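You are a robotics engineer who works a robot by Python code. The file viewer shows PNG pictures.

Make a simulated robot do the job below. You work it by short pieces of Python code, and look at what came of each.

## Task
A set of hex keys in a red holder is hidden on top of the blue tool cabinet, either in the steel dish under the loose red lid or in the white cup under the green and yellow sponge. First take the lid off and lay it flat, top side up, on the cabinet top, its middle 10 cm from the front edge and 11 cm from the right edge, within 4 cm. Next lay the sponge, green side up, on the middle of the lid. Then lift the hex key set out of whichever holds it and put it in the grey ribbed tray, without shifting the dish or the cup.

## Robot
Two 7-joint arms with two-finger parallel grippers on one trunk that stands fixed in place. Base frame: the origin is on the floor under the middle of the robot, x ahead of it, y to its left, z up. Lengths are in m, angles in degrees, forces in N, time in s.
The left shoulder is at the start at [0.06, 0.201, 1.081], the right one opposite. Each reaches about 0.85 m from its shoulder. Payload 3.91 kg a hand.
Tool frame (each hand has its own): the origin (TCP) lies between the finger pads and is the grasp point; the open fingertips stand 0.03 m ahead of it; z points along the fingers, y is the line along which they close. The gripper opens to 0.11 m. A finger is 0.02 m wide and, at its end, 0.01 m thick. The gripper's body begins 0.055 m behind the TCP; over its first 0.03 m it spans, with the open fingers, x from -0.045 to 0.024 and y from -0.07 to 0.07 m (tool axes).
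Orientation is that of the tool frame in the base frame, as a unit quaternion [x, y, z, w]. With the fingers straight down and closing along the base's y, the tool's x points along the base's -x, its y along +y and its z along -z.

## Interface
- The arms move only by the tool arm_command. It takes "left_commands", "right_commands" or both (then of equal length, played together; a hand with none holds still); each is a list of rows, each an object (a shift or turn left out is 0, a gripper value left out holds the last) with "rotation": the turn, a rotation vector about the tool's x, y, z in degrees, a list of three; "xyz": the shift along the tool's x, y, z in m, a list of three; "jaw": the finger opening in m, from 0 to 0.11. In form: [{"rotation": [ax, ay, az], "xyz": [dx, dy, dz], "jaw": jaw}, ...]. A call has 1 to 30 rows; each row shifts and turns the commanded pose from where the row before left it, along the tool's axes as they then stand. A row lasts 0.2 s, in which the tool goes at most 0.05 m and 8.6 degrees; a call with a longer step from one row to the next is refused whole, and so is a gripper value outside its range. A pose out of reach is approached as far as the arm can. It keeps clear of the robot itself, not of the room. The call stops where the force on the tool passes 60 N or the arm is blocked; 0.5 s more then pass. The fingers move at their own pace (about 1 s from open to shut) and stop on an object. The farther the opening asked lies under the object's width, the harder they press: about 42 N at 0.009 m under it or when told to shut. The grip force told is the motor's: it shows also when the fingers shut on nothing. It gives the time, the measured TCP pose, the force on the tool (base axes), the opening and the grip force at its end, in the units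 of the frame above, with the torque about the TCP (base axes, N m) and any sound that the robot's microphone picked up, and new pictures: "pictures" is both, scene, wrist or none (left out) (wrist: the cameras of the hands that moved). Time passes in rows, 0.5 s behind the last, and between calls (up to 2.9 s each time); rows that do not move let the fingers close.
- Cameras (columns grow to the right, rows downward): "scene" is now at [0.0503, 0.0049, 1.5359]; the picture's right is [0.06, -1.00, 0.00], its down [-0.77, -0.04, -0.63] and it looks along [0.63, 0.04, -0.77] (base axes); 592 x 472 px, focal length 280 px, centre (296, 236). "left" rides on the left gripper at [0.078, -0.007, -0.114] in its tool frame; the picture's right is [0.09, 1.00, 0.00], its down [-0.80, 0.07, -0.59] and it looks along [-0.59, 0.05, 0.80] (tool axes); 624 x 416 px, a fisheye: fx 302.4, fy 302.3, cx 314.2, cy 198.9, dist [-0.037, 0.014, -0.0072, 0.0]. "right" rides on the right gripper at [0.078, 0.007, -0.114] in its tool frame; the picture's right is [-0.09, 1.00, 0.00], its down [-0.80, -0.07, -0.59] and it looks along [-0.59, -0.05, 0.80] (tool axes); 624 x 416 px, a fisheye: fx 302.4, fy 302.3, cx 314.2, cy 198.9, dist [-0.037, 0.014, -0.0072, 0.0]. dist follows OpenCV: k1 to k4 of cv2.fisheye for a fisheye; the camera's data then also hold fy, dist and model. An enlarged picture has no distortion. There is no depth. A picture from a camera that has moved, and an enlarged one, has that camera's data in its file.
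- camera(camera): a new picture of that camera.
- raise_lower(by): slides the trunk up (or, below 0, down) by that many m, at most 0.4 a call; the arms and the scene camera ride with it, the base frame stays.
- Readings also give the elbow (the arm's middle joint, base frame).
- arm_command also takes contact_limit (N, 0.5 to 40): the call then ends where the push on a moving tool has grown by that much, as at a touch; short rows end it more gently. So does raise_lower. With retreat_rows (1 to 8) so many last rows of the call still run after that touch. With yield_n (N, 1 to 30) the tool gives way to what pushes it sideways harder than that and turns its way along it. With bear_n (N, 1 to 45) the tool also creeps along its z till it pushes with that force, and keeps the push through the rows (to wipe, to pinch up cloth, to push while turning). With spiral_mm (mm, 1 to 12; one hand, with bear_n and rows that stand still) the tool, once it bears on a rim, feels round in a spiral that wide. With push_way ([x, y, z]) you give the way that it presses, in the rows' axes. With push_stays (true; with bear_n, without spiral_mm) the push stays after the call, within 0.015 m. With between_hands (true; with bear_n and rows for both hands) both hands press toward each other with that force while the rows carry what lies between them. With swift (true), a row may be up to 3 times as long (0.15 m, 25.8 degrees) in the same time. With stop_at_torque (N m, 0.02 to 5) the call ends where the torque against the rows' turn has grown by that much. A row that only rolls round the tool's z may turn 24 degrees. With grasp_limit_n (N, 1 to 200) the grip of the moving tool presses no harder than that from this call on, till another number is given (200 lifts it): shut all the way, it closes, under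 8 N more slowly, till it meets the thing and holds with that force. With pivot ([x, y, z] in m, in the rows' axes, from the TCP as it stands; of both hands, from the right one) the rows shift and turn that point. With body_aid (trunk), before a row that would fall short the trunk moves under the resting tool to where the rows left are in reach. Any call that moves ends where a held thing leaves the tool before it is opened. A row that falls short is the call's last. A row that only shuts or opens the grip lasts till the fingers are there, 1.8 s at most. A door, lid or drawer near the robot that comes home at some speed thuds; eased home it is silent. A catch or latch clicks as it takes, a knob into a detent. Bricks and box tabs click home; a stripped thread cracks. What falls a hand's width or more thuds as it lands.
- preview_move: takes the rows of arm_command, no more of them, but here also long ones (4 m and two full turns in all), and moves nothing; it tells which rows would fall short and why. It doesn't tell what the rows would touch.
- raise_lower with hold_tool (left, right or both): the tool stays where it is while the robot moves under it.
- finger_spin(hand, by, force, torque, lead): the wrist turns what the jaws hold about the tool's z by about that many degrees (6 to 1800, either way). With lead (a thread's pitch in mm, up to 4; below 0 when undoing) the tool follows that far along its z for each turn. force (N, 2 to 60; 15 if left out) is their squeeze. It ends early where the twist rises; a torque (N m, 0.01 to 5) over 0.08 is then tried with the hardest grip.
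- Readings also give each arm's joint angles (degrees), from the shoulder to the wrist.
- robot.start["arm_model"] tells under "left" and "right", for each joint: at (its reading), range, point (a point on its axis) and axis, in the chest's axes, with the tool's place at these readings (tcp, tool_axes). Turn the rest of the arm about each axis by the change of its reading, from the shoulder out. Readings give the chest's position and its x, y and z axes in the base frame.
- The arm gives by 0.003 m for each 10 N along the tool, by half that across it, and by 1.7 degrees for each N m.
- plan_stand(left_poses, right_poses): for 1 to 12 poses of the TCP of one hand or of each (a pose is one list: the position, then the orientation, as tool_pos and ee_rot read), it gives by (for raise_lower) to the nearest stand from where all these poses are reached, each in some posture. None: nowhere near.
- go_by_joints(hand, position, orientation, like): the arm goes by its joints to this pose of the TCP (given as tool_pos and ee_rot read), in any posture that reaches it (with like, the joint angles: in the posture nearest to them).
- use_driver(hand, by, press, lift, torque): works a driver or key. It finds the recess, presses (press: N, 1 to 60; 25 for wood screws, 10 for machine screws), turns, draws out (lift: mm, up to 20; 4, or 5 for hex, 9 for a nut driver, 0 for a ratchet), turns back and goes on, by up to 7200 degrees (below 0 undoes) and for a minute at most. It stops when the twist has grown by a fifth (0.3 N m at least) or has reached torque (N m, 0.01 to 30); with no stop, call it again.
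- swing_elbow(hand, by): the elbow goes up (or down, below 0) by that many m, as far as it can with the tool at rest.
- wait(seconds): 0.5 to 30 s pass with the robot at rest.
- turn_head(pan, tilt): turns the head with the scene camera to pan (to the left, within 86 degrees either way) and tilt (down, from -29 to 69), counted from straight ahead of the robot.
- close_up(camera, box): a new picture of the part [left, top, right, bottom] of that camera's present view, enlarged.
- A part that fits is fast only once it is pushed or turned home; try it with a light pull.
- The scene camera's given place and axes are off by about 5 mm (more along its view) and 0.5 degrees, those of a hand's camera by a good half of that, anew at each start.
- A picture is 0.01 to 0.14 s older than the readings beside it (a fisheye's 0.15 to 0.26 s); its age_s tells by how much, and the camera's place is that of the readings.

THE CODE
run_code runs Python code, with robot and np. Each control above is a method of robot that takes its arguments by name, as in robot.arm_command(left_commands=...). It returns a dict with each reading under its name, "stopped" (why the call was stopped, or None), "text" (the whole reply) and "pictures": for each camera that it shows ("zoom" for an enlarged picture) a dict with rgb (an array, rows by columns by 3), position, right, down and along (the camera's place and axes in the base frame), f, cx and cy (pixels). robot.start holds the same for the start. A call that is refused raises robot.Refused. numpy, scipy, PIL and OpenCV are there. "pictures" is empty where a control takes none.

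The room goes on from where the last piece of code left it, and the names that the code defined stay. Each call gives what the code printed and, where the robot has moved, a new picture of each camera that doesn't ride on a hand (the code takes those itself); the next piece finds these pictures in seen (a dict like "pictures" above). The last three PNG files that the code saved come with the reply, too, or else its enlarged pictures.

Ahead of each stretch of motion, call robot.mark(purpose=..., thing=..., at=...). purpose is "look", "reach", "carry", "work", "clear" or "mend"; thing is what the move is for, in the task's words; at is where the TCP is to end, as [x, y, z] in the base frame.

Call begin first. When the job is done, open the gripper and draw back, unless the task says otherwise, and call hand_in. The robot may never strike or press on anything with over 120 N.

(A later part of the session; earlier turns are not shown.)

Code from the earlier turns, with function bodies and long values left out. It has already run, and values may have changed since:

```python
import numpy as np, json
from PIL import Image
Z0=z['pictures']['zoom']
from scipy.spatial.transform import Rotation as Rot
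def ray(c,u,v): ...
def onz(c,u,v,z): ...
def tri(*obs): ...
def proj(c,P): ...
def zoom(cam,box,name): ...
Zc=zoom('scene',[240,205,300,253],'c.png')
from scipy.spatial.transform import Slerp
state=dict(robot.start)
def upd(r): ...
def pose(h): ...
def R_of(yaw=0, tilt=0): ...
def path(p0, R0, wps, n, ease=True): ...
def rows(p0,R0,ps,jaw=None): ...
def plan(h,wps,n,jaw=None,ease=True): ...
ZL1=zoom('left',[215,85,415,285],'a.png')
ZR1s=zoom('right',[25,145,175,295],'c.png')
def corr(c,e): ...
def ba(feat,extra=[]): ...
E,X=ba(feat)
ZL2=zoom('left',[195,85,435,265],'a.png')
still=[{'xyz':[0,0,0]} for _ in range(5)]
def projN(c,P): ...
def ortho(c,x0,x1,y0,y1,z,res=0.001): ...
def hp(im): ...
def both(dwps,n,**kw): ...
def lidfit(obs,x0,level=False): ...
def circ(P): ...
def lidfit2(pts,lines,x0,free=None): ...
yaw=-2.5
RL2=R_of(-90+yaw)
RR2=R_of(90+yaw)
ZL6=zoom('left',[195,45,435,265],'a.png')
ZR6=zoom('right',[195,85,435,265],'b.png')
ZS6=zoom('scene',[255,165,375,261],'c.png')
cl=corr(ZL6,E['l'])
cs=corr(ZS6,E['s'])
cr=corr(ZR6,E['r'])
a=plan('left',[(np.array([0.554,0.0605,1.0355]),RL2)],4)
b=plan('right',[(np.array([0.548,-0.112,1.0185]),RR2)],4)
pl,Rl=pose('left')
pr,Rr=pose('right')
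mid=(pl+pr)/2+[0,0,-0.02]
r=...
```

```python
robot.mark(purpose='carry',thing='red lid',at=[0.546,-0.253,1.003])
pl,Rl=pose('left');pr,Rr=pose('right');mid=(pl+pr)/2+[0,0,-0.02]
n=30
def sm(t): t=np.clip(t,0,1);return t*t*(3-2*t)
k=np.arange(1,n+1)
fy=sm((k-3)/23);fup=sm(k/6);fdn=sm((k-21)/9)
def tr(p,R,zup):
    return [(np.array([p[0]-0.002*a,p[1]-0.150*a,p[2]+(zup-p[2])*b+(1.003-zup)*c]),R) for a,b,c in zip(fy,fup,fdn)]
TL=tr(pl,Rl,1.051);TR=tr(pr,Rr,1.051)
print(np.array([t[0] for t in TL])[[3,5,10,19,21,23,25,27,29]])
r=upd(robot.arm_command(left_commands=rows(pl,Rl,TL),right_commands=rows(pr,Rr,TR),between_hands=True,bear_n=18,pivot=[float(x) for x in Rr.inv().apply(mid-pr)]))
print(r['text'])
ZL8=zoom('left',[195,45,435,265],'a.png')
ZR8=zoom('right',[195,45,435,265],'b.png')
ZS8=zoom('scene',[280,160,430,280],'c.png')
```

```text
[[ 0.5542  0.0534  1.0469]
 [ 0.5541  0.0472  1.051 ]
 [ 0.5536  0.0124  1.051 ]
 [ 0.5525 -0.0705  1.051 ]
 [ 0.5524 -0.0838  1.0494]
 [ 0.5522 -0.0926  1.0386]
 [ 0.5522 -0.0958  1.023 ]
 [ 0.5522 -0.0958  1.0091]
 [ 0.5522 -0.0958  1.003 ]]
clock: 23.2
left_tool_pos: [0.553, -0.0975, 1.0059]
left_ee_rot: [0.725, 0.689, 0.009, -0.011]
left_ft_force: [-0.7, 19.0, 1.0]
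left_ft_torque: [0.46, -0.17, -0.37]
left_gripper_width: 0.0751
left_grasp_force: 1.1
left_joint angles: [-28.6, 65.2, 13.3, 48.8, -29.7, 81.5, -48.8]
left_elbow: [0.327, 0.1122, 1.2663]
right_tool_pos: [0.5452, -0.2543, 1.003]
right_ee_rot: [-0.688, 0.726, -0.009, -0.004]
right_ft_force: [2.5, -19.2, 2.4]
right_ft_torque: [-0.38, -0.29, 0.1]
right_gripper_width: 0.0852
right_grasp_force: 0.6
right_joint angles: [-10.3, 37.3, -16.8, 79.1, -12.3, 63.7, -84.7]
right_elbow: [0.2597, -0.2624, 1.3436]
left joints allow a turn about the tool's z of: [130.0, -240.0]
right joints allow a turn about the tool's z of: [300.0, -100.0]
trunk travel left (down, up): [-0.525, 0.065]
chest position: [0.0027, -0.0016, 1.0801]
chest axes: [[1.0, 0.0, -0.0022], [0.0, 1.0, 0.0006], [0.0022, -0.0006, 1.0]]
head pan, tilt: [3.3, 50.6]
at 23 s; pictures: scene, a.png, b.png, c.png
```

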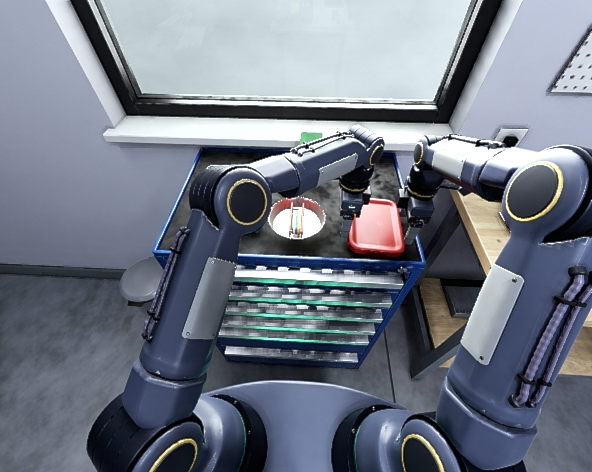

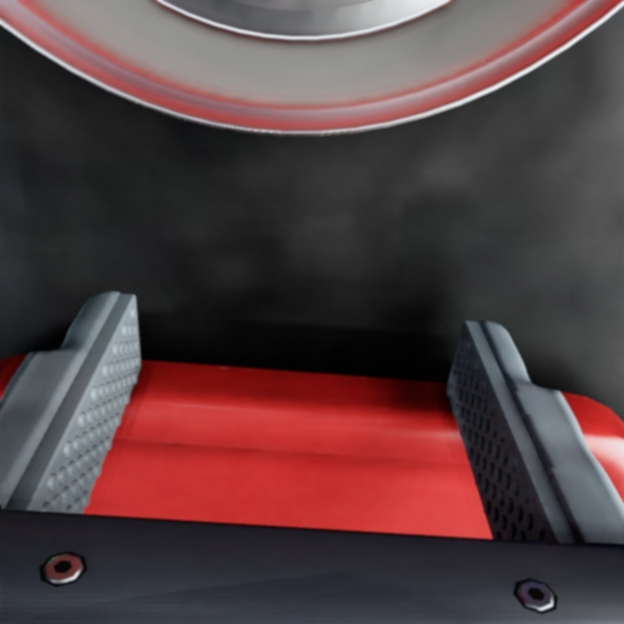

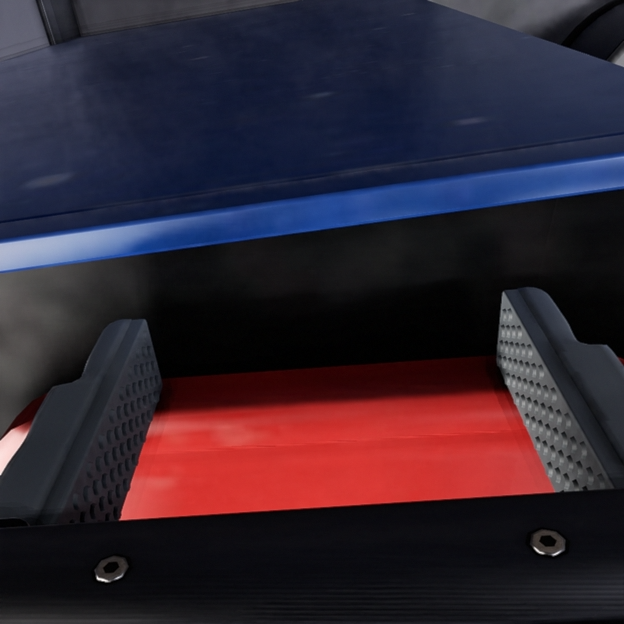

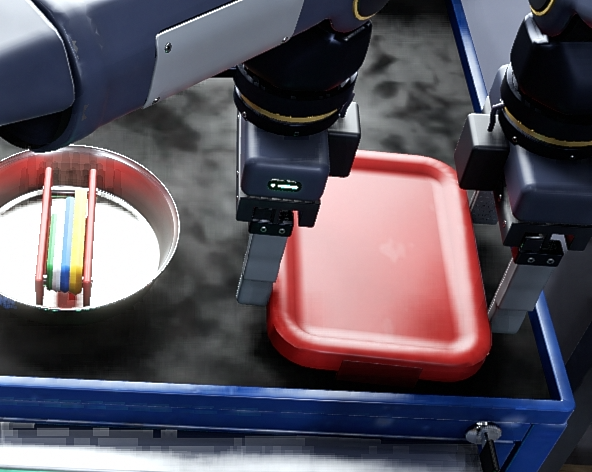

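```python
pl,Rl=pose('left');pr,Rr=pose('right')
robot.mark(purpose='clear',thing='red lid',at=[float(x) for x in pr+[0,-0.008,0.04]])
a=plan('left',[(pl+[0,0.005,-0.002],Rl),(pl+[0,0.011,-0.001],Rl),(pl+[0,0.014,0.045],Rl)],7)
b=plan('right',[(pr+[0,-0.005,-0.001],Rr),(pr+[0,-0.010,0.001],Rr),(pr+[0,-0.011,0.047],Rr)],7)
# let go slowly first, then rise
def seq(p,R,ds): return rows(p,R,[(p+np.array(d),R) for d in ds])
a=seq(pl,Rl,[[0,0.002,-0.0015],[0,0.005,-0.002],[0,0.009,-0.002],[0,0.012,0.003],[0,0.013,0.02],[0,0.015,0.045]])
b=seq(pr,Rr,[[0,-0.002,-0.0005],[0,-0.005,-0.001],[0,-0.009,-0.001],[0,-0.011,0.004],[0,-0.011,0.021],[0,-0.011,0.047]])
RS=R_of(0,40);print(RS.as_matrix().round(2))
G=np.array([0.738,0.0005,1.097]);zs=RS.apply([0,0,1])
pv=robot.preview_move(left_commands=rows(pl,Rl,[(pl+[0,0.015,0.045],Rl)]+[(np.array([0.50,0.21,1.10]),R_of(0))]*5),
  right_commands=rows(pr,Rr,[(pr+[0,-0.011,0.047],Rr),(G-0.06*zs,RS),(G,RS),(G+[-0.005,0,0.025],RS),(np.array([0.532,-0.176,1.08]),RS),(np.array([0.532,-0.176,1.015]),RS)]))
print(pv['text'])
r=upd(robot.arm_command(left_commands=a,right_commands=b))
print(r['text'])
ZS9=zoom('scene',[320,180,430,268],'a.png')
ZS9d=zoom('scene',[262,188,334,246],'b.png')
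```

```text
left max step 0.0148 0.0
right max step 0.0138 0.0
[[-0.77  0.    0.64]
 [ 0.    1.    0.  ]
 [-0.64  0.   -0.77]]
every row is in reach
clock: 25.6
left_tool_pos: [0.5506, -0.086, 1.0521]
left_ee_rot: [0.723, 0.691, -0.002, -0.002]
left_ft_force: [0.2, 0.1, 0.1]
left_ft_torque: [-0.01, 0.0, 0.0]
left_gripper_width: 0.0751
left_grasp_force: 0.1
left_joint angles: [-28.7, 61.3, 14.1, 47.4, -28.2, 85.9, -50.2]
left_elbow: [0.3222, 0.1234, 1.2812]
right_tool_pos: [0.548, -0.2574, 1.0486]
right_ee_rot: [-0.689, 0.725, 0.001, 0.0]
right_ft_force: [-0.3, 0.1, 0.9]
right_ft_torque: [0.03, 0.01, 0.06]
right_gripper_width: 0.0852
right_grasp_force: 0.1
right_joint angles: [-10.7, 34.5, -15.8, 74.6, -11.8, 71.4, -85.8]
right_elbow: [0.2474, -0.2631, 1.3549]
left joints allow a turn about the tool's z of: [130.0, -240.0]
right joints allow a turn about the tool's z of: [300.0, -100.0]
trunk travel left (down, up): [-0.525, 0.065]
chest position: [0.003, -0.0017, 1.0799]
chest axes: [[1.0, 0.0, -0.0025], [0.0, 1.0, 0.0008], [0.0025, -0.0008, 1.0]]
head pan, tilt: [3.3, 50.6]
at 26 s; pictures: scene, a.png, b.png
```

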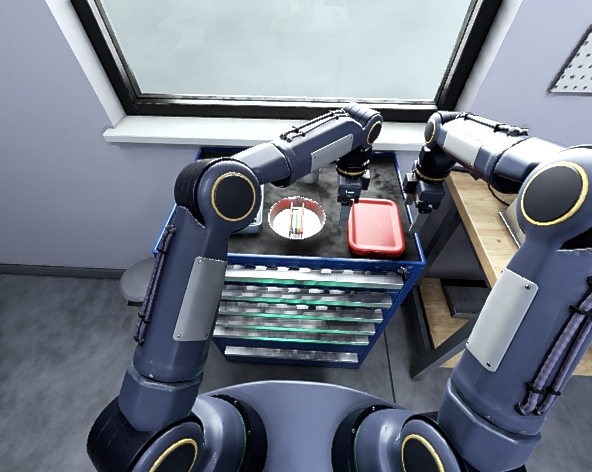

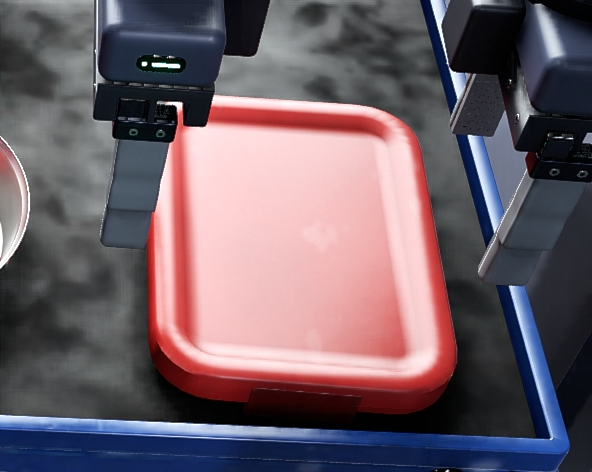

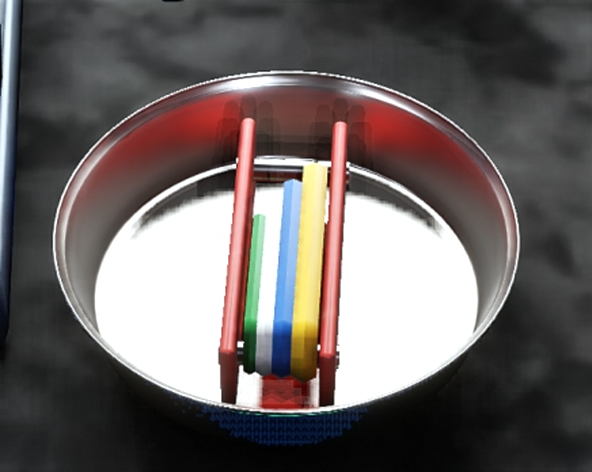

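```python
S9=seen['scene']
pts=[('s',ZS9,318,236,'spot'),('s',ZS9,314,342,'spot2'),('s',ZS9,252,389,'tabTL'),('s',ZS9,362,396,'tabTR'),('s',ZS9,354,422,'tabBR'),('s',ZS9,244,416,'tabBL')]
x9=lidfit(pts,[0.549,-0.175,0.972,0,0,0],level=0.9715)
cs=corr(ZS9,E['s']);print('rim corner',onz(cs,552,441,0.969),'outer',onz(cs,568,452,0.968))
cs=corr(ZS9d,E['s'])
print('holder top',[onz(cs,*uv,0.997).round(4).tolist() for uv in [(242,119),(256,120),(335,122),(348,123),(219,349),(236,350),(319,352),(335,352)]])
print('dish',circ([onz(cs,*uv,1.003) for uv in [(53,240),(290,71),(519,250),(290,416),(120,125),(450,125),(120,360),(450,368)]]))
robot.mark(purpose='reach',thing='sponge',at=[float(x) for x in G])
pl,Rl=pose('left');pr,Rr=pose('right')
a=plan('left',[(np.array([0.535,0.03,1.095]),R_of(-55)),(np.array([0.50,0.21,1.11]),R_of(0))],16,jaw=0.07)+[{'xyz':[0,0,0]}]*2
Pm=Slerp([0,1],Rot.concatenate([Rr,RS]))
b=[{'xyz':[0,0,0]}]*1+plan('right',[(np.array([0.59,-0.17,1.125]),Pm(0.4)),(G-0.065*zs+[0,0,0.0],RS)],17,jaw=0.095)
print(robot.preview_move(left_commands=a,right_commands=b)['text'])
```

```text
[ 0.5487 -0.1732  0.9716] [-0.0102  0.0082 -1.8786] [-0.2 -0.5  0.3  0.6  1.  -0.1 -0.4  0.3 -0.9  0.3  0.2 -0.5 -0.1  0.1
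  0.1]
rim corner [ 0.4446 -0.2799  0.969 ] outer [ 0.4397 -0.2862  0.968 ]
holder top [[0.6033, 0.0483, 0.997], [0.6031, 0.0435, 0.997], [0.6036, 0.017, 0.997], [0.6033, 0.0126, 0.997], [0.5019, 0.0486, 0.997], [0.5018, 0.0433, 0.997], [0.5024, 0.0177, 0.997], [0.5027, 0.0128, 0.997]]
dish (array([0.5463, 0.0301]), np.float64(0.07401240338388912))
left max step 0.0242 7.12
right max step 0.0261 6.72
every row is in reach
at 26 s; pictures: scene
```

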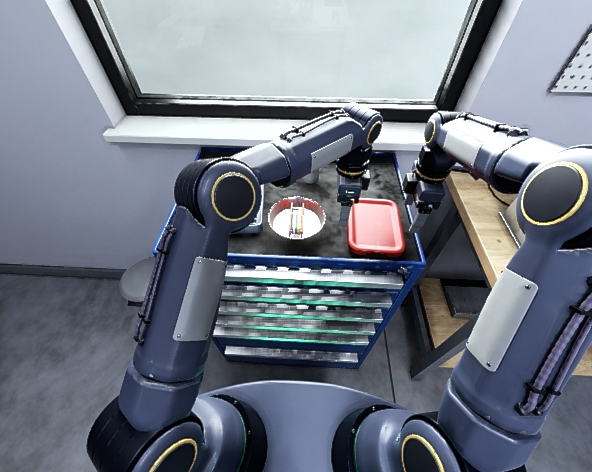

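```python
r=upd(robot.arm_command(left_commands=a,right_commands=b))
print(r['text'])
L10=robot.camera(camera='left')['pictures']['left'];R10=robot.camera(camera='right')['pictures']['right']
Image.fromarray(L10['rgb']).save('a.png');Image.fromarray(R10['rgb']).save('b.png')
ZR10=zoom('right',[205,60,425,280],'c.png')
```

```text
clock: 30.4
left_tool_pos: [0.5011, 0.2084, 1.1089]
left_ee_rot: [0.0, 1.0, -0.002, 0.002]
left_ft_force: [0.9, 0.0, -0.2]
left_ft_torque: [-0.02, -0.02, 0.02]
left_gripper_width: 0.0703
left_grasp_force: 0.1
left_joint angles: [-14.4, 25.2, -6.8, 80.2, -17.2, 78.0, 12.1]
left_elbow: [0.1996, 0.2708, 1.3803]
right_tool_pos: [0.6945, -0.0002, 1.1468]
right_ee_rot: [-0.003, 0.94, 0.002, 0.342]
right_ft_force: [-0.4, 0.2, -0.8]
right_ft_torque: [0.01, -0.02, -0.01]
right_gripper_width: 0.0948
right_grasp_force: 0.1
right_joint angles: [-43.4, 54.7, -37.2, 53.1, -3.3, 47.3, 22.0]
right_elbow: [0.2597, -0.0904, 1.3278]
left joints allow a turn about the tool's z of: [200.0, -200.0]
right joints allow a turn about the tool's z of: [170.0, -210.0]
trunk travel left (down, up): [-0.525, 0.065]
chest position: [0.0016, 0.0006, 1.0815]
chest axes: [[1.0, 0.0, -0.0023], [0.0, 1.0, -0.0006], [0.0023, 0.0006, 1.0]]
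head pan, tilt: [3.3, 50.6]
at 30 s; pictures: scene, a.png, b.png, c.png
```

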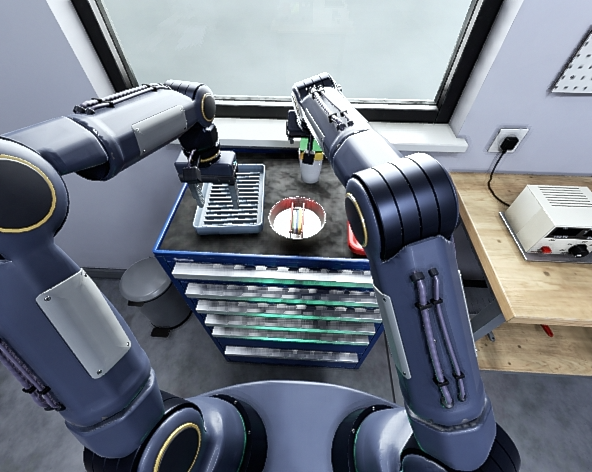

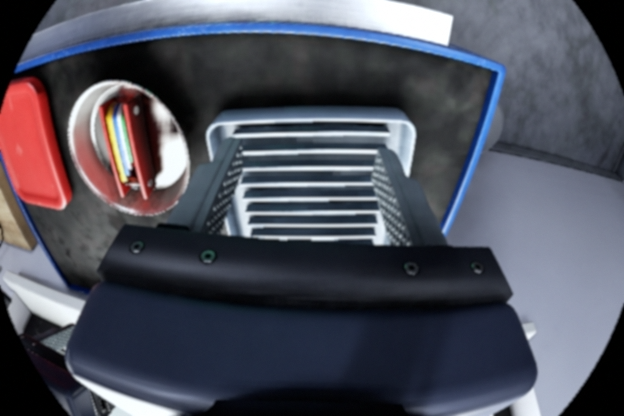

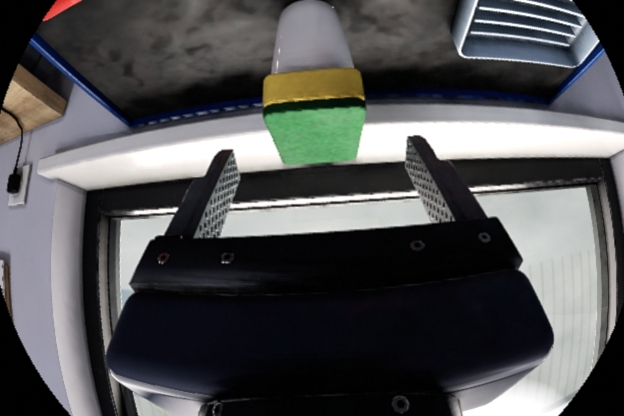

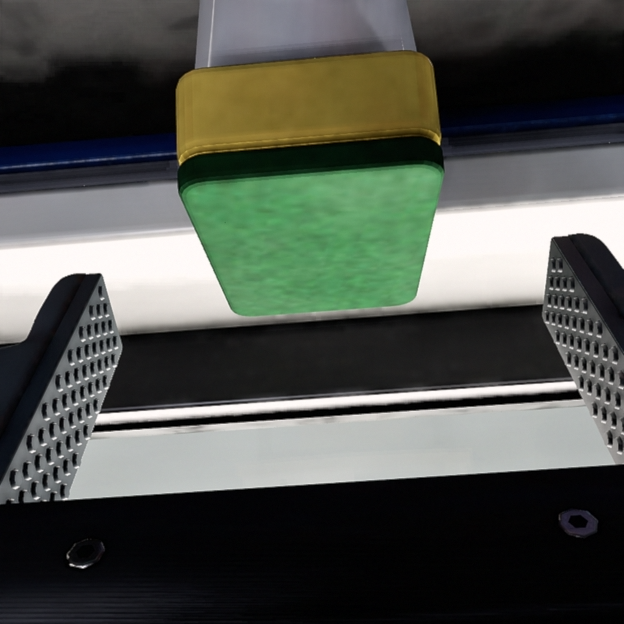

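```python
cr=corr(ZR10,E['r'])
for z in (1.088,1.0915,1.095):
    print(z,[onz(cr,*uv,z).round(4).tolist() for uv in [(181,195),(445,175),(229,303),(417,292),(310,173),(325,310)]])
print('bottom front',[onz(cr,*uv,1.063).round(4).tolist() for uv in [(300,60),(176,82),(434,62)]])
print(tri((cr,188,184),(corr(ZR1s,E['r']),385,318)),tri((cr,236,314),(corr(ZR1s,E['r']),134,338)),tri((cr,412,301),(corr(ZR1s,E['r']),272,445)))
ZL10=zoom('left',[60,72,210,222],'a.png')
```

```text
1.088 [[0.7266, -0.0323, 1.088], [0.7273, 0.0338, 1.088], [0.8022, -0.0327, 1.088], [0.8051, 0.0331, 1.088], [0.7212, 0.0006, 1.088], [0.8162, 0.0004, 1.088]]
1.0915 [[0.7204, -0.0309, 1.0915], [0.7211, 0.0327, 1.0915], [0.7933, -0.0313, 1.0915], [0.7961, 0.032, 1.0915], [0.7153, 0.0007, 1.0915], [0.8068, 0.0006, 1.0915]]
1.095 [[0.7143, -0.0296, 1.095], [0.715, 0.0317, 1.095], [0.7844, -0.0299, 1.095], [0.7871, 0.031, 1.095], [0.7093, 0.0009, 1.095], [0.7974, 0.0007, 1.095]]
bottom front [[0.7126, 0.0001, 1.063], [0.7165, -0.0308, 1.063], [0.7176, 0.0324, 1.063]]
(array([ 0.715 , -0.0283,  1.0906]), [0.0012, 0.0012]) (array([ 0.7977, -0.0299,  1.0931]), [0.0008, 0.0008]) (array([0.7995, 0.0303, 1.0926]), [0.0007, 0.0007])
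at 30 s; pictures: a.png
```

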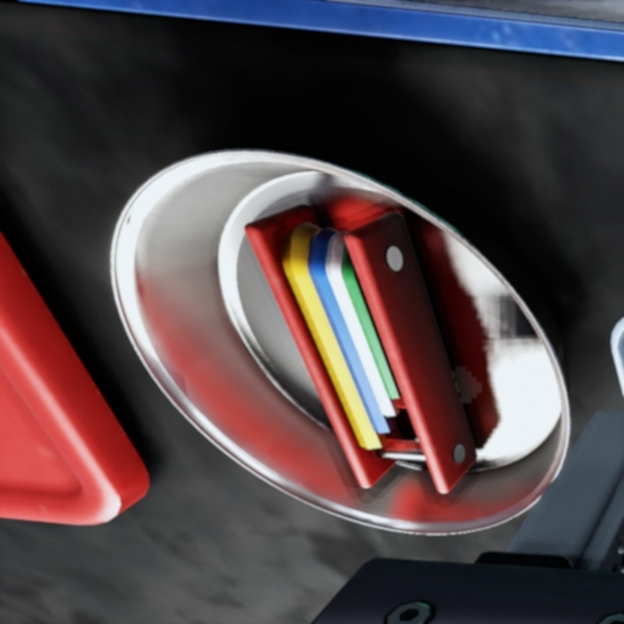

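```python
G=np.array([0.740,0.0006,1.099])
robot.mark(purpose='reach',thing='sponge',at=[float(x) for x in G])
b=plan('right',[(G,RS)],6,jaw=0.085)+[{'jaw':0.05}]
r=upd(robot.arm_command(right_commands=b,grasp_limit_n=12))
print(r['text'])
ZR11=zoom('right',[185,60,445,280],'a.png')
```

```text
right max step 0.0165 0.1
clock: 35.2
left_tool_pos: [0.5001, 0.208, 1.111]
left_ee_rot: [0.0, 1.0, -0.002, 0.002]
left_ft_force: [0.5, -0.1, -0.3]
left_ft_torque: [-0.02, 0.01, 0.0]
left_gripper_width: 0.0703
left_grasp_force: 0.0
left_joint angles: [-14.4, 25.1, -6.8, 80.3, -17.2, 77.9, 12.2]
left_elbow: [0.1945, 0.271, 1.3801]
right_tool_pos: [0.7406, 0.0005, 1.099]
right_ee_rot: [0.0, 0.94, -0.002, 0.341]
right_ft_force: [0.1, -1.1, 2.0]
right_ft_torque: [-0.01, -0.04, 0.01]
right_gripper_width: 0.0506
right_grasp_force: 4.9
right_joint angles: [-36.1, 64.3, -35.1, 41.4, -1.9, 47.7, 21.7]
right_elbow: [0.3087, -0.0833, 1.2794]
right joints allow a turn about the tool's z of: [160.0, -210.0]
trunk travel left (down, up): [-0.525, 0.065]
chest position: [0.0016, 0.0008, 1.0816]
chest axes: [[1.0, 0.0, -0.0023], [0.0, 1.0, -0.0007], [0.0023, 0.0007, 1.0]]
head pan, tilt: [3.3, 50.6]
at 35 s; pictures: scene, a.png
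```

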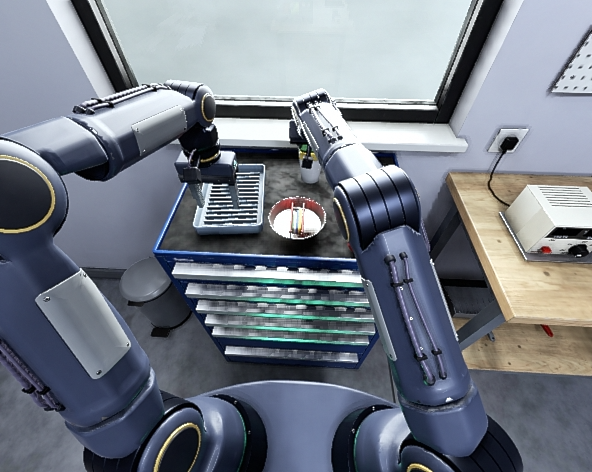

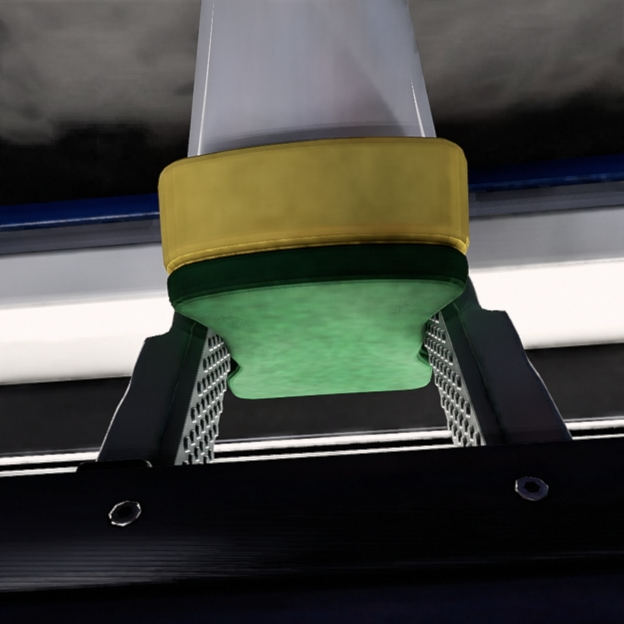

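```python
PS=np.array([0.532,-0.1733,1.020])
robot.mark(purpose='carry',thing='sponge',at=[float(x) for x in PS])
b=plan('right',[(np.array([0.736,-0.002,1.124]),RS),(np.array([0.665,-0.08,1.122]),RS),(np.array([0.55,-0.166,1.068]),RS),(PS+[0,0,0.015],RS)],16)
r=upd(robot.arm_command(right_commands=b))
print(r['text'])
R12=robot.camera(camera='right')['pictures']['right'];Image.fromarray(R12['rgb']).save('a.png')
ZS12=zoom('scene',[320,180,430,268],'b.png')
ZS12c=zoom('scene',[270,120,355,195],'c.png')
```

```text
right max step 0.0304 0.13
clock: 38.9
left_tool_pos: [0.5001, 0.2075, 1.1097]
left_ee_rot: [0.0, 1.0, -0.002, 0.002]
left_ft_force: [-0.1, 0.2, -0.5]
left_ft_torque: [0.01, 0.0, 0.01]
left_gripper_width: 0.0703
left_grasp_force: 0.1
left_joint angles: [-14.4, 25.2, -6.8, 80.2, -17.2, 78.0, 12.2]
left_elbow: [0.2001, 0.2732, 1.3782]
right_tool_pos: [0.5321, -0.1725, 1.0342]
right_ee_rot: [0.0, 0.94, -0.002, 0.341]
right_ft_force: [-1.0, -0.4, -0.2]
right_ft_torque: [-0.02, -0.04, 0.03]
right_gripper_width: 0.0503
right_grasp_force: 4.4
right_joint angles: [-49.7, 29.2, -48.8, 113.7, -14.1, 8.0, 18.4]
right_elbow: [0.1667, -0.1835, 1.4008]
right joints allow a turn about the tool's z of: [230.0, -240.0]
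trunk travel left (down, up): [-0.525, 0.065]
chest position: [0.0011, 0.0003, 1.0815]
chest axes: [[1.0, 0.0, -0.0019], [0.0, 1.0, -0.0002], [0.0019, 0.0002, 1.0]]
head pan, tilt: [3.3, 50.6]
at 39 s; pictures: scene, a.png, b.png, c.png
```

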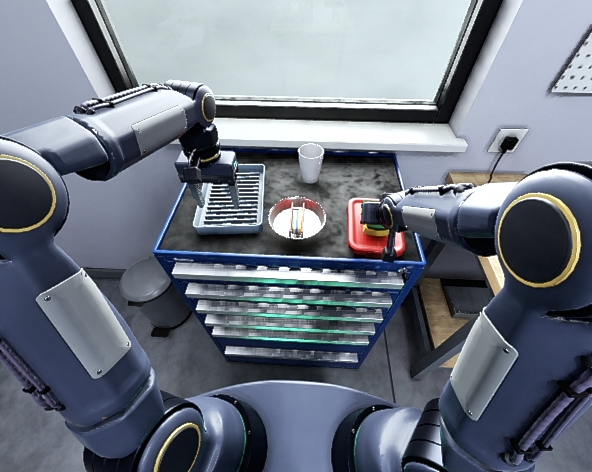

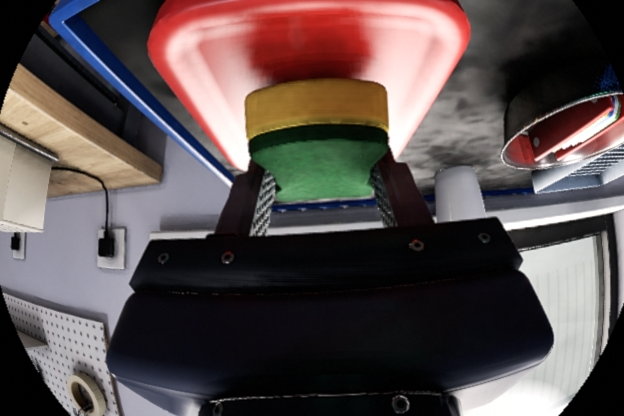

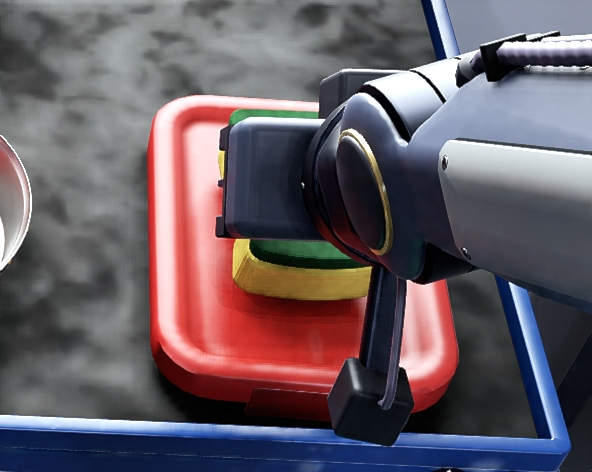

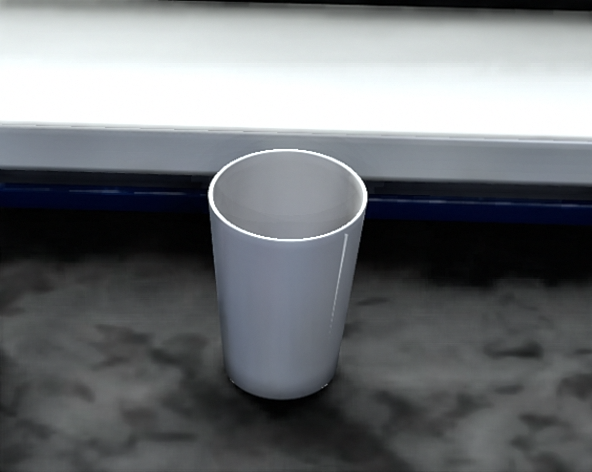

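```python
b=plan('right',[(np.array([0.532,-0.1733,1.0195]),RS)],4)
r=upd(robot.arm_command(right_commands=b))
print(pose('right')[0],state['right_ft_force'])
robot.mark(purpose='clear',thing='sponge',at=[0.50,-0.24,1.14])
r=upd(robot.arm_command(right_commands=[{'jaw':0.073}]))
print(r['text'])
R13=robot.camera(camera='right')['pictures']['right'];Image.fromarray(R13['rgb']).save('a.png')
cl=corr(ZL10,E['l']);cs=corr(ZS9d,E['s'])
for n,p,q in [('front L',(228,350),(350,236)),('front R',(327,352),(250,229)),('back L',(249,120),(442,491)),('back R',(341,123),(365,486))]:
    print(n,tri((cs,*p),(cl,*q)))
print('rivets',tri((cl,394,259),(corr(ZL6,E['l']),154,302)),tri((cl,459,453),(corr(ZL6,E['l']),420,313)))
print('bottom front L',tri((cl,401,212),(corr(ZL6,E['l']),128,285)), 'bottom back L',tri((cl,474,463),(corr(ZL6,E['l']),441,297)))
```

```text
right max step 0.0054 0.09
[ 0.531  -0.1737  1.0206] [-0.1, 0.1, 4.3]
clock: 41.6
left_tool_pos: [0.5002, 0.2076, 1.1097]
left_ee_rot: [0.0, 1.0, -0.002, 0.002]
left_ft_force: [0.5, -0.3, 0.4]
left_mean force: [-0.1, 0.48, -0.37]
left_ft_torque: [-0.02, 0.01, 0.0]
left_gripper_width: 0.0703
left_grasp_force: 0.1
left_joint angles: [-14.4, 25.2, -6.8, 80.2, -17.2, 78.0, 12.2]
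left_elbow: [0.1999, 0.2746, 1.381]
right_tool_pos: [0.5318, -0.1723, 1.021]
right_ee_rot: [0.001, 0.94, 0.001, 0.342]
right_ft_force: [-0.5, -0.4, -1.1]
right_mean force: [-0.22, 0.08, 1.18]
right_ft_torque: [-0.01, 0.01, -0.02]
right_gripper_width: 0.0733
right_grasp_force: 0.1
right_joint angles: [-47.4, 30.4, -47.1, 114.5, -13.7, 5.5, 18.2]
right_elbow: [0.1778, -0.1836, 1.3976]
right joints allow a turn about the tool's z of: [240.0, -250.0]
trunk travel left (down, up): [-0.525, 0.065]
chest position: [0.0023, 0.0011, 1.0812]
chest axes: [[1.0, 0.0, -0.0019], [0.0, 1.0, -0.0002], [0.0019, 0.0002, 1.0]]
head pan, tilt: [3.3, 50.6]
front L (array([0.4993, 0.0452, 1.0006]), [0.0006, 0.0006])
front R (array([0.4996, 0.015 , 1.0013]), [0.0005, 0.0005])
back L (array([0.6   , 0.0454, 1.001 ]), [0.0008, 0.0008])
back R (array([0.6004, 0.0147, 1.0007]), [0.0007, 0.0007])
rivets (array([0.5091, 0.0512, 0.9926]), [0.0002, 0.0002]) (array([0.5885, 0.0503, 0.991 ]), [0.0001, 0.0001])
bottom front L (array([0.4979, 0.0491, 0.9775]), [0.0005, 0.0005]) bottom back L (array([0.5943, 0.0546, 0.9894]), [0.0005, 0.0005])
at 42 s; pictures: scene, a.png
```

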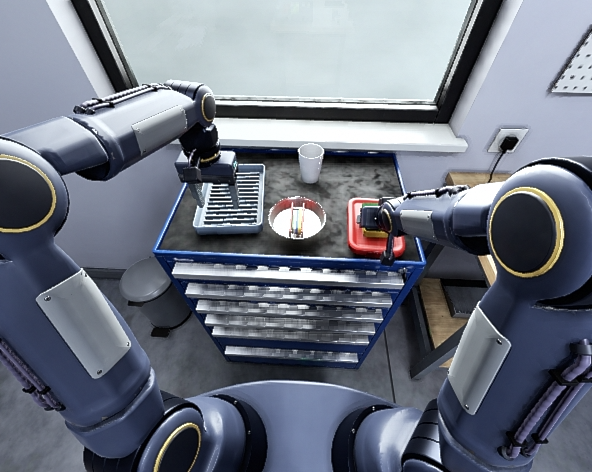

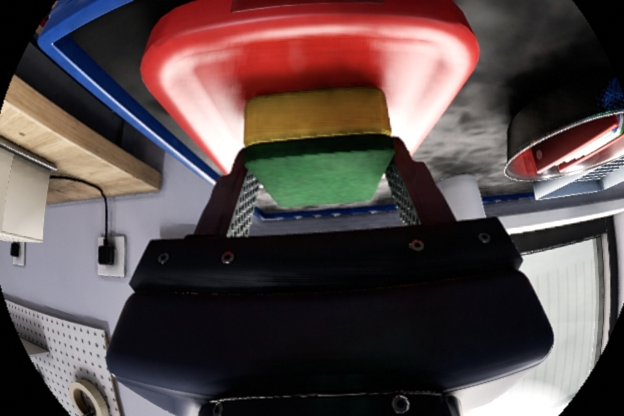

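```python
pr,Rr=pose('right')
b=plan('right',[(pr+[-0.006,0,0.045],RS),(np.array([0.47,-0.25,1.17]),R_of(0,15))],11,jaw=[0.073,0.08]+[0.09]*9)
r=upd(robot.arm_command(right_commands=b[:4]))
H=np.array([0.548,0.030,1.008])
robot.mark(purpose='reach',thing='hex key set',at=[float(x) for x in H])
a=plan('left',[(np.array([0.54,0.06,1.09]),R_of(0)),(H+[0,0,0.052],R_of(0))],9,jaw=0.066)
b2=plan('right',[(np.array([0.47,-0.25,1.17]),R_of(0,15))],9,jaw=0.09)
r=upd(robot.arm_command(left_commands=a,right_commands=b2))
print(r['text'])
ZL14=zoom('left',[195,45,435,265],'a.png')
ZS14=zoom('scene',[320,180,430,268],'b.png')
```

```text
right max step 0.0258 4.11
left max step 0.0335 0.07
right max step 0.022 3.84
clock: 45.9
left_tool_pos: [0.548, 0.0295, 1.0582]
left_ee_rot: [0.001, 1.0, 0.003, -0.001]
left_ft_force: [-0.3, -0.6, -0.6]
left_ft_torque: [0.0, -0.05, 0.0]
left_gripper_width: 0.066
left_grasp_force: 0.1
left_joint angles: [-26.8, 47.0, -3.9, 65.2, -16.1, 76.9, 28.8]
left_elbow: [0.2809, 0.1781, 1.3357]
right_tool_pos: [0.4726, -0.2502, 1.1717]
right_ee_rot: [0.0, 0.992, 0.001, 0.129]
right_ft_force: [-0.6, -0.3, -0.1]
right_ft_torque: [-0.02, -0.04, 0.03]
right_gripper_width: 0.0901
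right_grasp_force: 0.1
right_joint angles: [-49.7, 12.6, -49.6, 89.5, -11.1, 67.7, 2.3]
right_elbow: [0.1073, -0.2635, 1.4106]
left joints allow a turn about the tool's z of: [220.0, -180.0]
right joints allow a turn about the tool's z of: [230.0, -180.0]
trunk travel left (down, up): [-0.525, 0.065]
chest position: [0.0021, -0.0008, 1.0805]
chest axes: [[1.0, 0.0, -0.002], [0.0, 1.0, 0.0005], [0.002, -0.0005, 1.0]]
head pan, tilt: [3.3, 50.6]
at 46 s; pictures: scene, a.png, b.png
```

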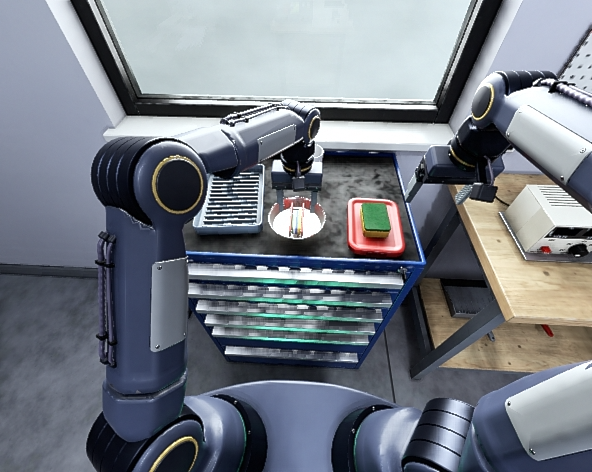

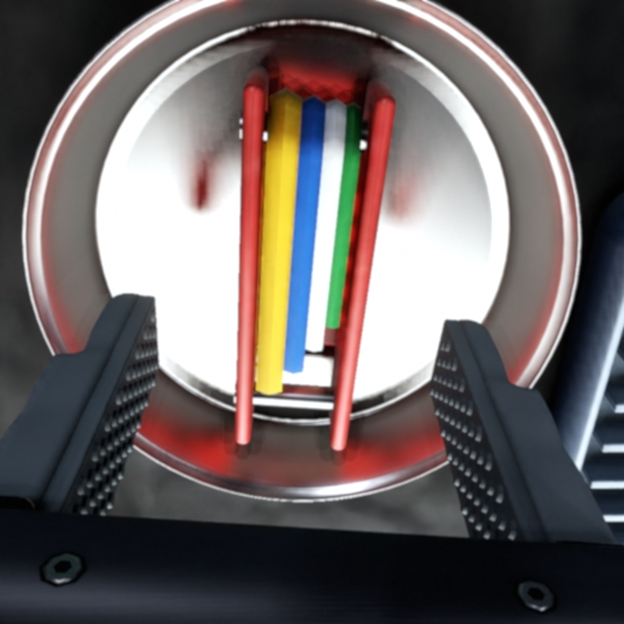

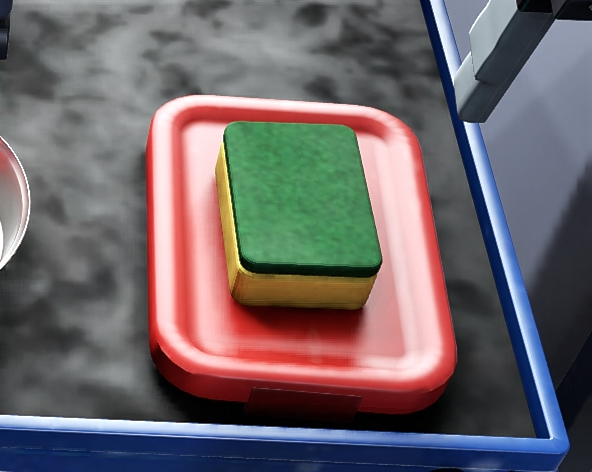

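```python
cl=corr(ZL14,E['l'])
print([onz(cl,*uv,1.0).round(4).tolist() for uv in [(253,88),(386,99),(243,443),(339,448)]])
cs=corr(ZS14,E['s']);P=np.array([onz(cs,*uv,1.013) for uv in [(222,121),(353,124),(384,268),(240,262)]]);print('sponge',P.mean(0))
Zt=zoom('scene',[190,155,280,240],'a.png')
cz=corr(Z0,E['s']);T=np.array([onz(cz,*uv,0.994) for uv in [(104,279),(242,275),(247,155),(133,157)]]);print(T,T.mean(0))
print('rib ends',tri((corr(ZL2,E['l']),286,136),(corr(ZL1,E['l']),285,14)),tri((corr(ZL2,E['l']),286,136),(corr(Zc,E['s']),159,183)),tri((corr(ZL2,E['l']),361,134),(corr(Zc,E['s']),162,134)),tri((corr(ZL2,E['l']),435,134),(corr(Zc,E['s']),165,88)))
```

```text
[[0.4992, 0.0148, 1.0], [0.4989, 0.0454, 1.0], [0.6012, 0.0152, 1.0], [0.6007, 0.046, 1.0]]
sponge [ 0.5516 -0.1705  1.013 ]
[[0.504  0.2958 0.994 ]
 [0.5209 0.1179 0.994 ]
 [0.7756 0.1436 0.994 ]
 [0.7604 0.3243 0.994 ]] [0.6402 0.2204 0.994 ]
rib ends (array([0.5392, 0.1428, 0.9901]), [0.0002, 0.0002]) (array([0.5387, 0.1392, 0.9774]), [0.0004, 0.0004]) (array([0.5564, 0.1411, 0.9776]), [0.0002, 0.0002]) (array([0.5737, 0.1428, 0.9777]), [0.0002, 0.0002])
at 46 s; pictures: a.png
```

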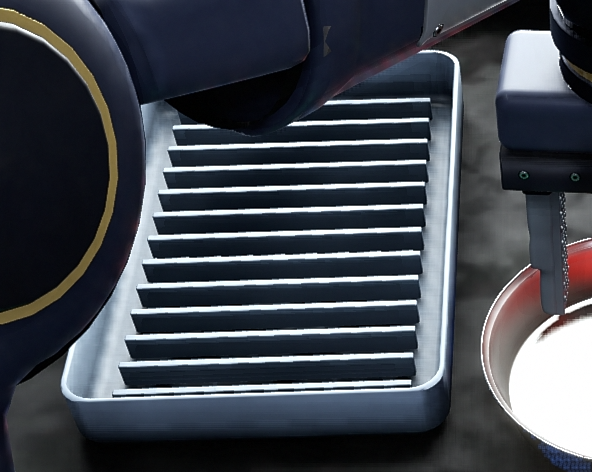

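```python
H=np.array([0.548,0.0303,1.008])
a=plan('left',[(H,R_of(0))],5,jaw=0.056)+[{'jaw':0.024}]
r=upd(robot.arm_command(left_commands=a,grasp_limit_n=25))
print(r['text'])
ZL15=zoom('left',[195,45,435,265],'a.png')
```

```text
left max step 0.0148 0.11
clock: 48.3
left_tool_pos: [0.5479, 0.031, 1.0086]
left_ee_rot: [0.001, 1.0, 0.0, -0.001]
left_ft_force: [-0.1, -1.0, 0.4]
left_ft_torque: [0.01, -0.08, 0.0]
left_gripper_width: 0.0359
left_grasp_force: 15.7
left_joint angles: [-25.3, 49.3, -4.2, 70.1, -16.4, 69.3, 29.2]
left_elbow: [0.2926, 0.1727, 1.325]
right_tool_pos: [0.4726, -0.2503, 1.1713]
right_ee_rot: [0.0, 0.992, 0.001, 0.129]
right_ft_force: [-0.5, -1.1, 0.6]
right_ft_torque: [0.01, -0.01, 0.01]
right_gripper_width: 0.0901
right_grasp_force: 0.1
right_joint angles: [-49.7, 12.6, -49.6, 89.6, -11.1, 67.6, 2.3]
right_elbow: [0.1073, -0.2635, 1.4106]
left joints allow a turn about the tool's z of: [220.0, -180.0]
trunk travel left (down, up): [-0.525, 0.065]
chest position: [0.0021, -0.0008, 1.0806]
chest axes: [[1.0, 0.0, -0.0019], [0.0, 1.0, 0.0006], [0.0019, -0.0006, 1.0]]
head pan, tilt: [3.3, 50.6]
at 48 s; pictures: scene, a.png
```

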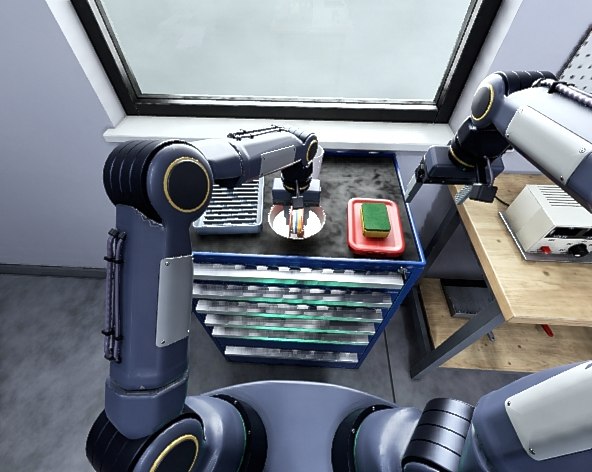

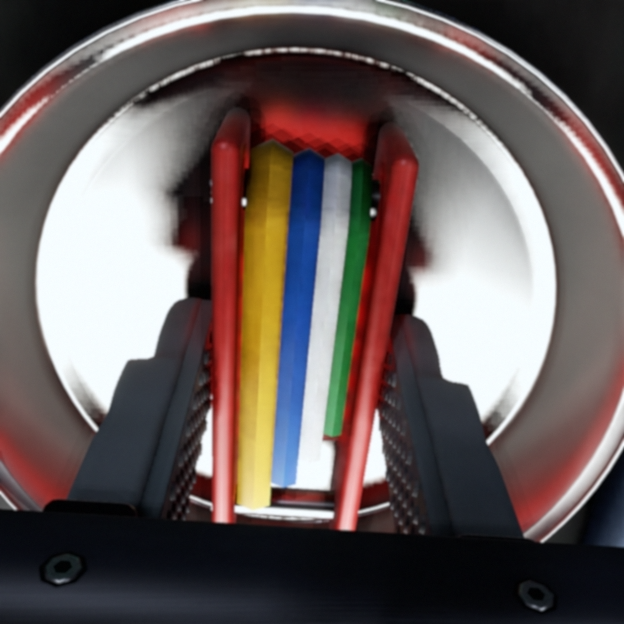

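```python
PT=np.array([0.636,0.220,1.0215]);RT=R_of(5.5)
robot.mark(purpose='carry',thing='hex key set',at=[float(x) for x in PT])
a=plan('left',[(np.array([0.548,0.031,1.055]),R_of(0)),(np.array([0.56,0.06,1.078]),R_of(0.8)),(np.array([0.622,0.19,1.068]),R_of(4.8)),(PT+[0,0,0.011],RT)],17)
r=upd(robot.arm_command(left_commands=a))
print(r['text'])
ZL16=zoom('left',[195,45,435,265],'a.png')
L16=robot.camera(camera='left')['pictures']['left'];Image.fromarray(L16['rgb']).save('b.png')
```

```text
left max step 0.0215 0.55
clock: 52.7
left_tool_pos: [0.6346, 0.2197, 1.0327]
left_ee_rot: [-0.05, 0.999, -0.002, 0.0]
left_ft_force: [0.4, -0.3, -2.3]
left_ft_torque: [-0.03, 0.05, 0.01]
left_gripper_width: 0.0357
left_grasp_force: 24.7
left_joint angles: [-6.3, 52.2, -6.7, 47.7, -14.7, 81.3, 10.3]
left_elbow: [0.3251, 0.2475, 1.285]
right_tool_pos: [0.4728, -0.2497, 1.1713]
right_ee_rot: [0.0, 0.992, 0.001, 0.129]
right_ft_force: [0.3, 0.9, -0.5]
right_ft_torque: [-0.01, -0.02, 0.01]
right_gripper_width: 0.0901
right_grasp_force: 0.0
right_joint angles: [-49.8, 12.5, -49.6, 89.6, -11.2, 67.6, 2.3]
right_elbow: [0.1083, -0.2614, 1.4091]
left joints allow a turn about the tool's z of: [190.0, -180.0]
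trunk travel left (down, up): [-0.525, 0.065]
chest position: [0.0026, 0.0003, 1.0801]
chest axes: [[1.0, 0.0, -0.0023], [0.0, 1.0, 0.0], [0.0023, 0.0, 1.0]]
head pan, tilt: [3.3, 50.6]
at 53 s; pictures: scene, a.png, b.png
```

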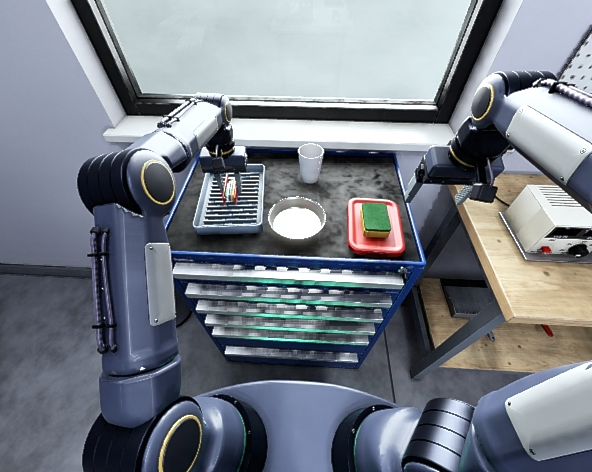

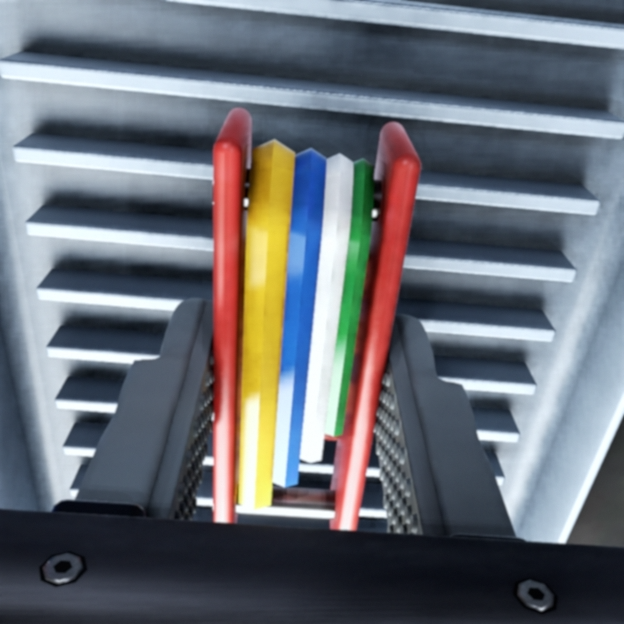

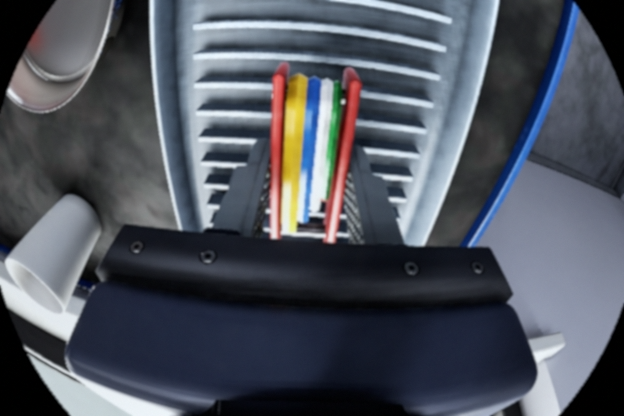

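```python
r=upd(robot.arm_command(left_commands=[{'xyz':[0,0,d]} for d in (0.004,0.004,0.003,0.002,0.002,0.002)],contact_limit=4))
print(r['text'])
ZL17=zoom('left',[195,45,435,265],'a.png')
```

```text
clock: 54.3
left_tool_pos: [0.6368, 0.2209, 1.0149]
left_ee_rot: [-0.05, 0.999, -0.002, 0.0]
left_ft_force: [-1.0, 0.4, -2.9]
left_ft_torque: [0.02, 0.02, 0.04]
left_gripper_width: 0.0357
left_grasp_force: 24.3
left_joint angles: [-5.7, 53.0, -6.8, 49.3, -14.7, 78.8, 10.3]
left_elbow: [0.3274, 0.2474, 1.2825]
right_tool_pos: [0.4728, -0.2497, 1.1713]
right_ee_rot: [0.0, 0.992, 0.001, 0.129]
right_ft_force: [-0.5, -1.7, -0.7]
right_ft_torque: [0.01, -0.01, -0.02]
right_gripper_width: 0.0901
right_grasp_force: 0.0
right_joint angles: [-49.8, 12.5, -49.6, 89.6, -11.2, 67.6, 2.3]
right_elbow: [0.1083, -0.2614, 1.4091]
left joints allow a turn about the tool's z of: [190.0, -180.0]
trunk travel left (down, up): [-0.525, 0.065]
chest position: [0.0027, 0.0003, 1.0801]
chest axes: [[1.0, 0.0, -0.0024], [0.0, 1.0, 0.0], [0.0024, 0.0, 1.0]]
head pan, tilt: [3.3, 50.6]
at 54 s; pictures: scene, a.png
```

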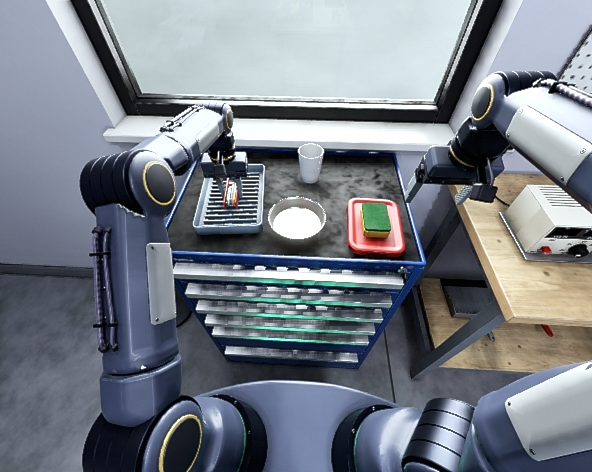

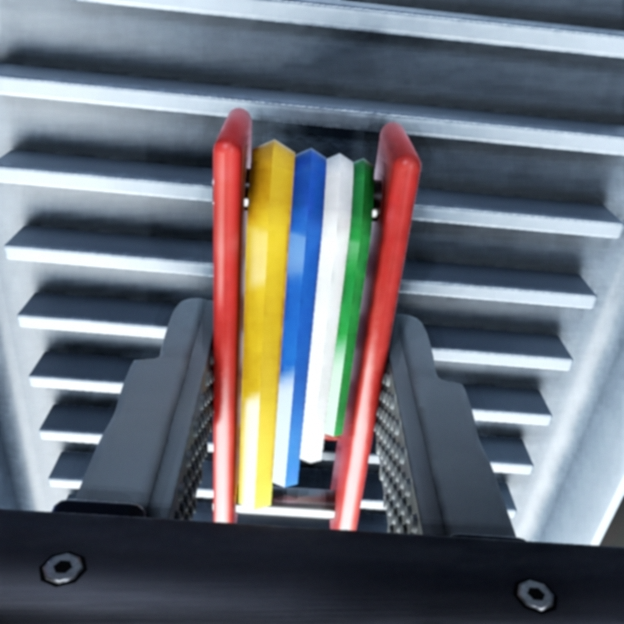

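```python
r=upd(robot.arm_command(left_commands=[{'xyz':[0,0,0.002]} for _ in range(5)],contact_limit=3))
print(r['text'])
ZL18=zoom('left',[195,45,435,265],'a.png')
```

```text
clock: 55.5
left_tool_pos: [0.6362, 0.2197, 1.011]
left_ee_rot: [-0.05, 0.999, -0.001, 0.001]
left_ft_force: [-0.1, 0.4, -0.1]
left_ft_torque: [0.07, -0.05, 0.0]
left_gripper_width: 0.0357
left_grasp_force: 24.2
left_joint angles: [-5.7, 53.0, -6.9, 49.8, -14.8, 78.2, 10.5]
left_elbow: [0.3292, 0.2469, 1.2826]
right_tool_pos: [0.4728, -0.2497, 1.1713]
right_ee_rot: [0.0, 0.992, 0.001, 0.129]
right_ft_force: [0.5, -0.3, 0.2]
right_ft_torque: [0.0, -0.03, 0.0]
right_gripper_width: 0.0901
right_grasp_force: 0.0
right_joint angles: [-49.7, 12.6, -49.6, 89.6, -11.2, 67.6, 2.3]
right_elbow: [0.107, -0.2607, 1.4126]
left joints allow a turn about the tool's z of: [190.0, -180.0]
trunk travel left (down, up): [-0.525, 0.065]
chest position: [0.0025, 0.0002, 1.0801]
chest axes: [[1.0, 0.0, -0.0022], [0.0, 1.0, 0.0001], [0.0022, -0.0001, 1.0]]
head pan, tilt: [3.3, 50.6]
stopped in row 4 (left hand): the force on the tool changed by as much as was asked; the commanded pose now lies on the row's line, as far along as the tool got
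at 56 s; pictures: scene, a.png
```

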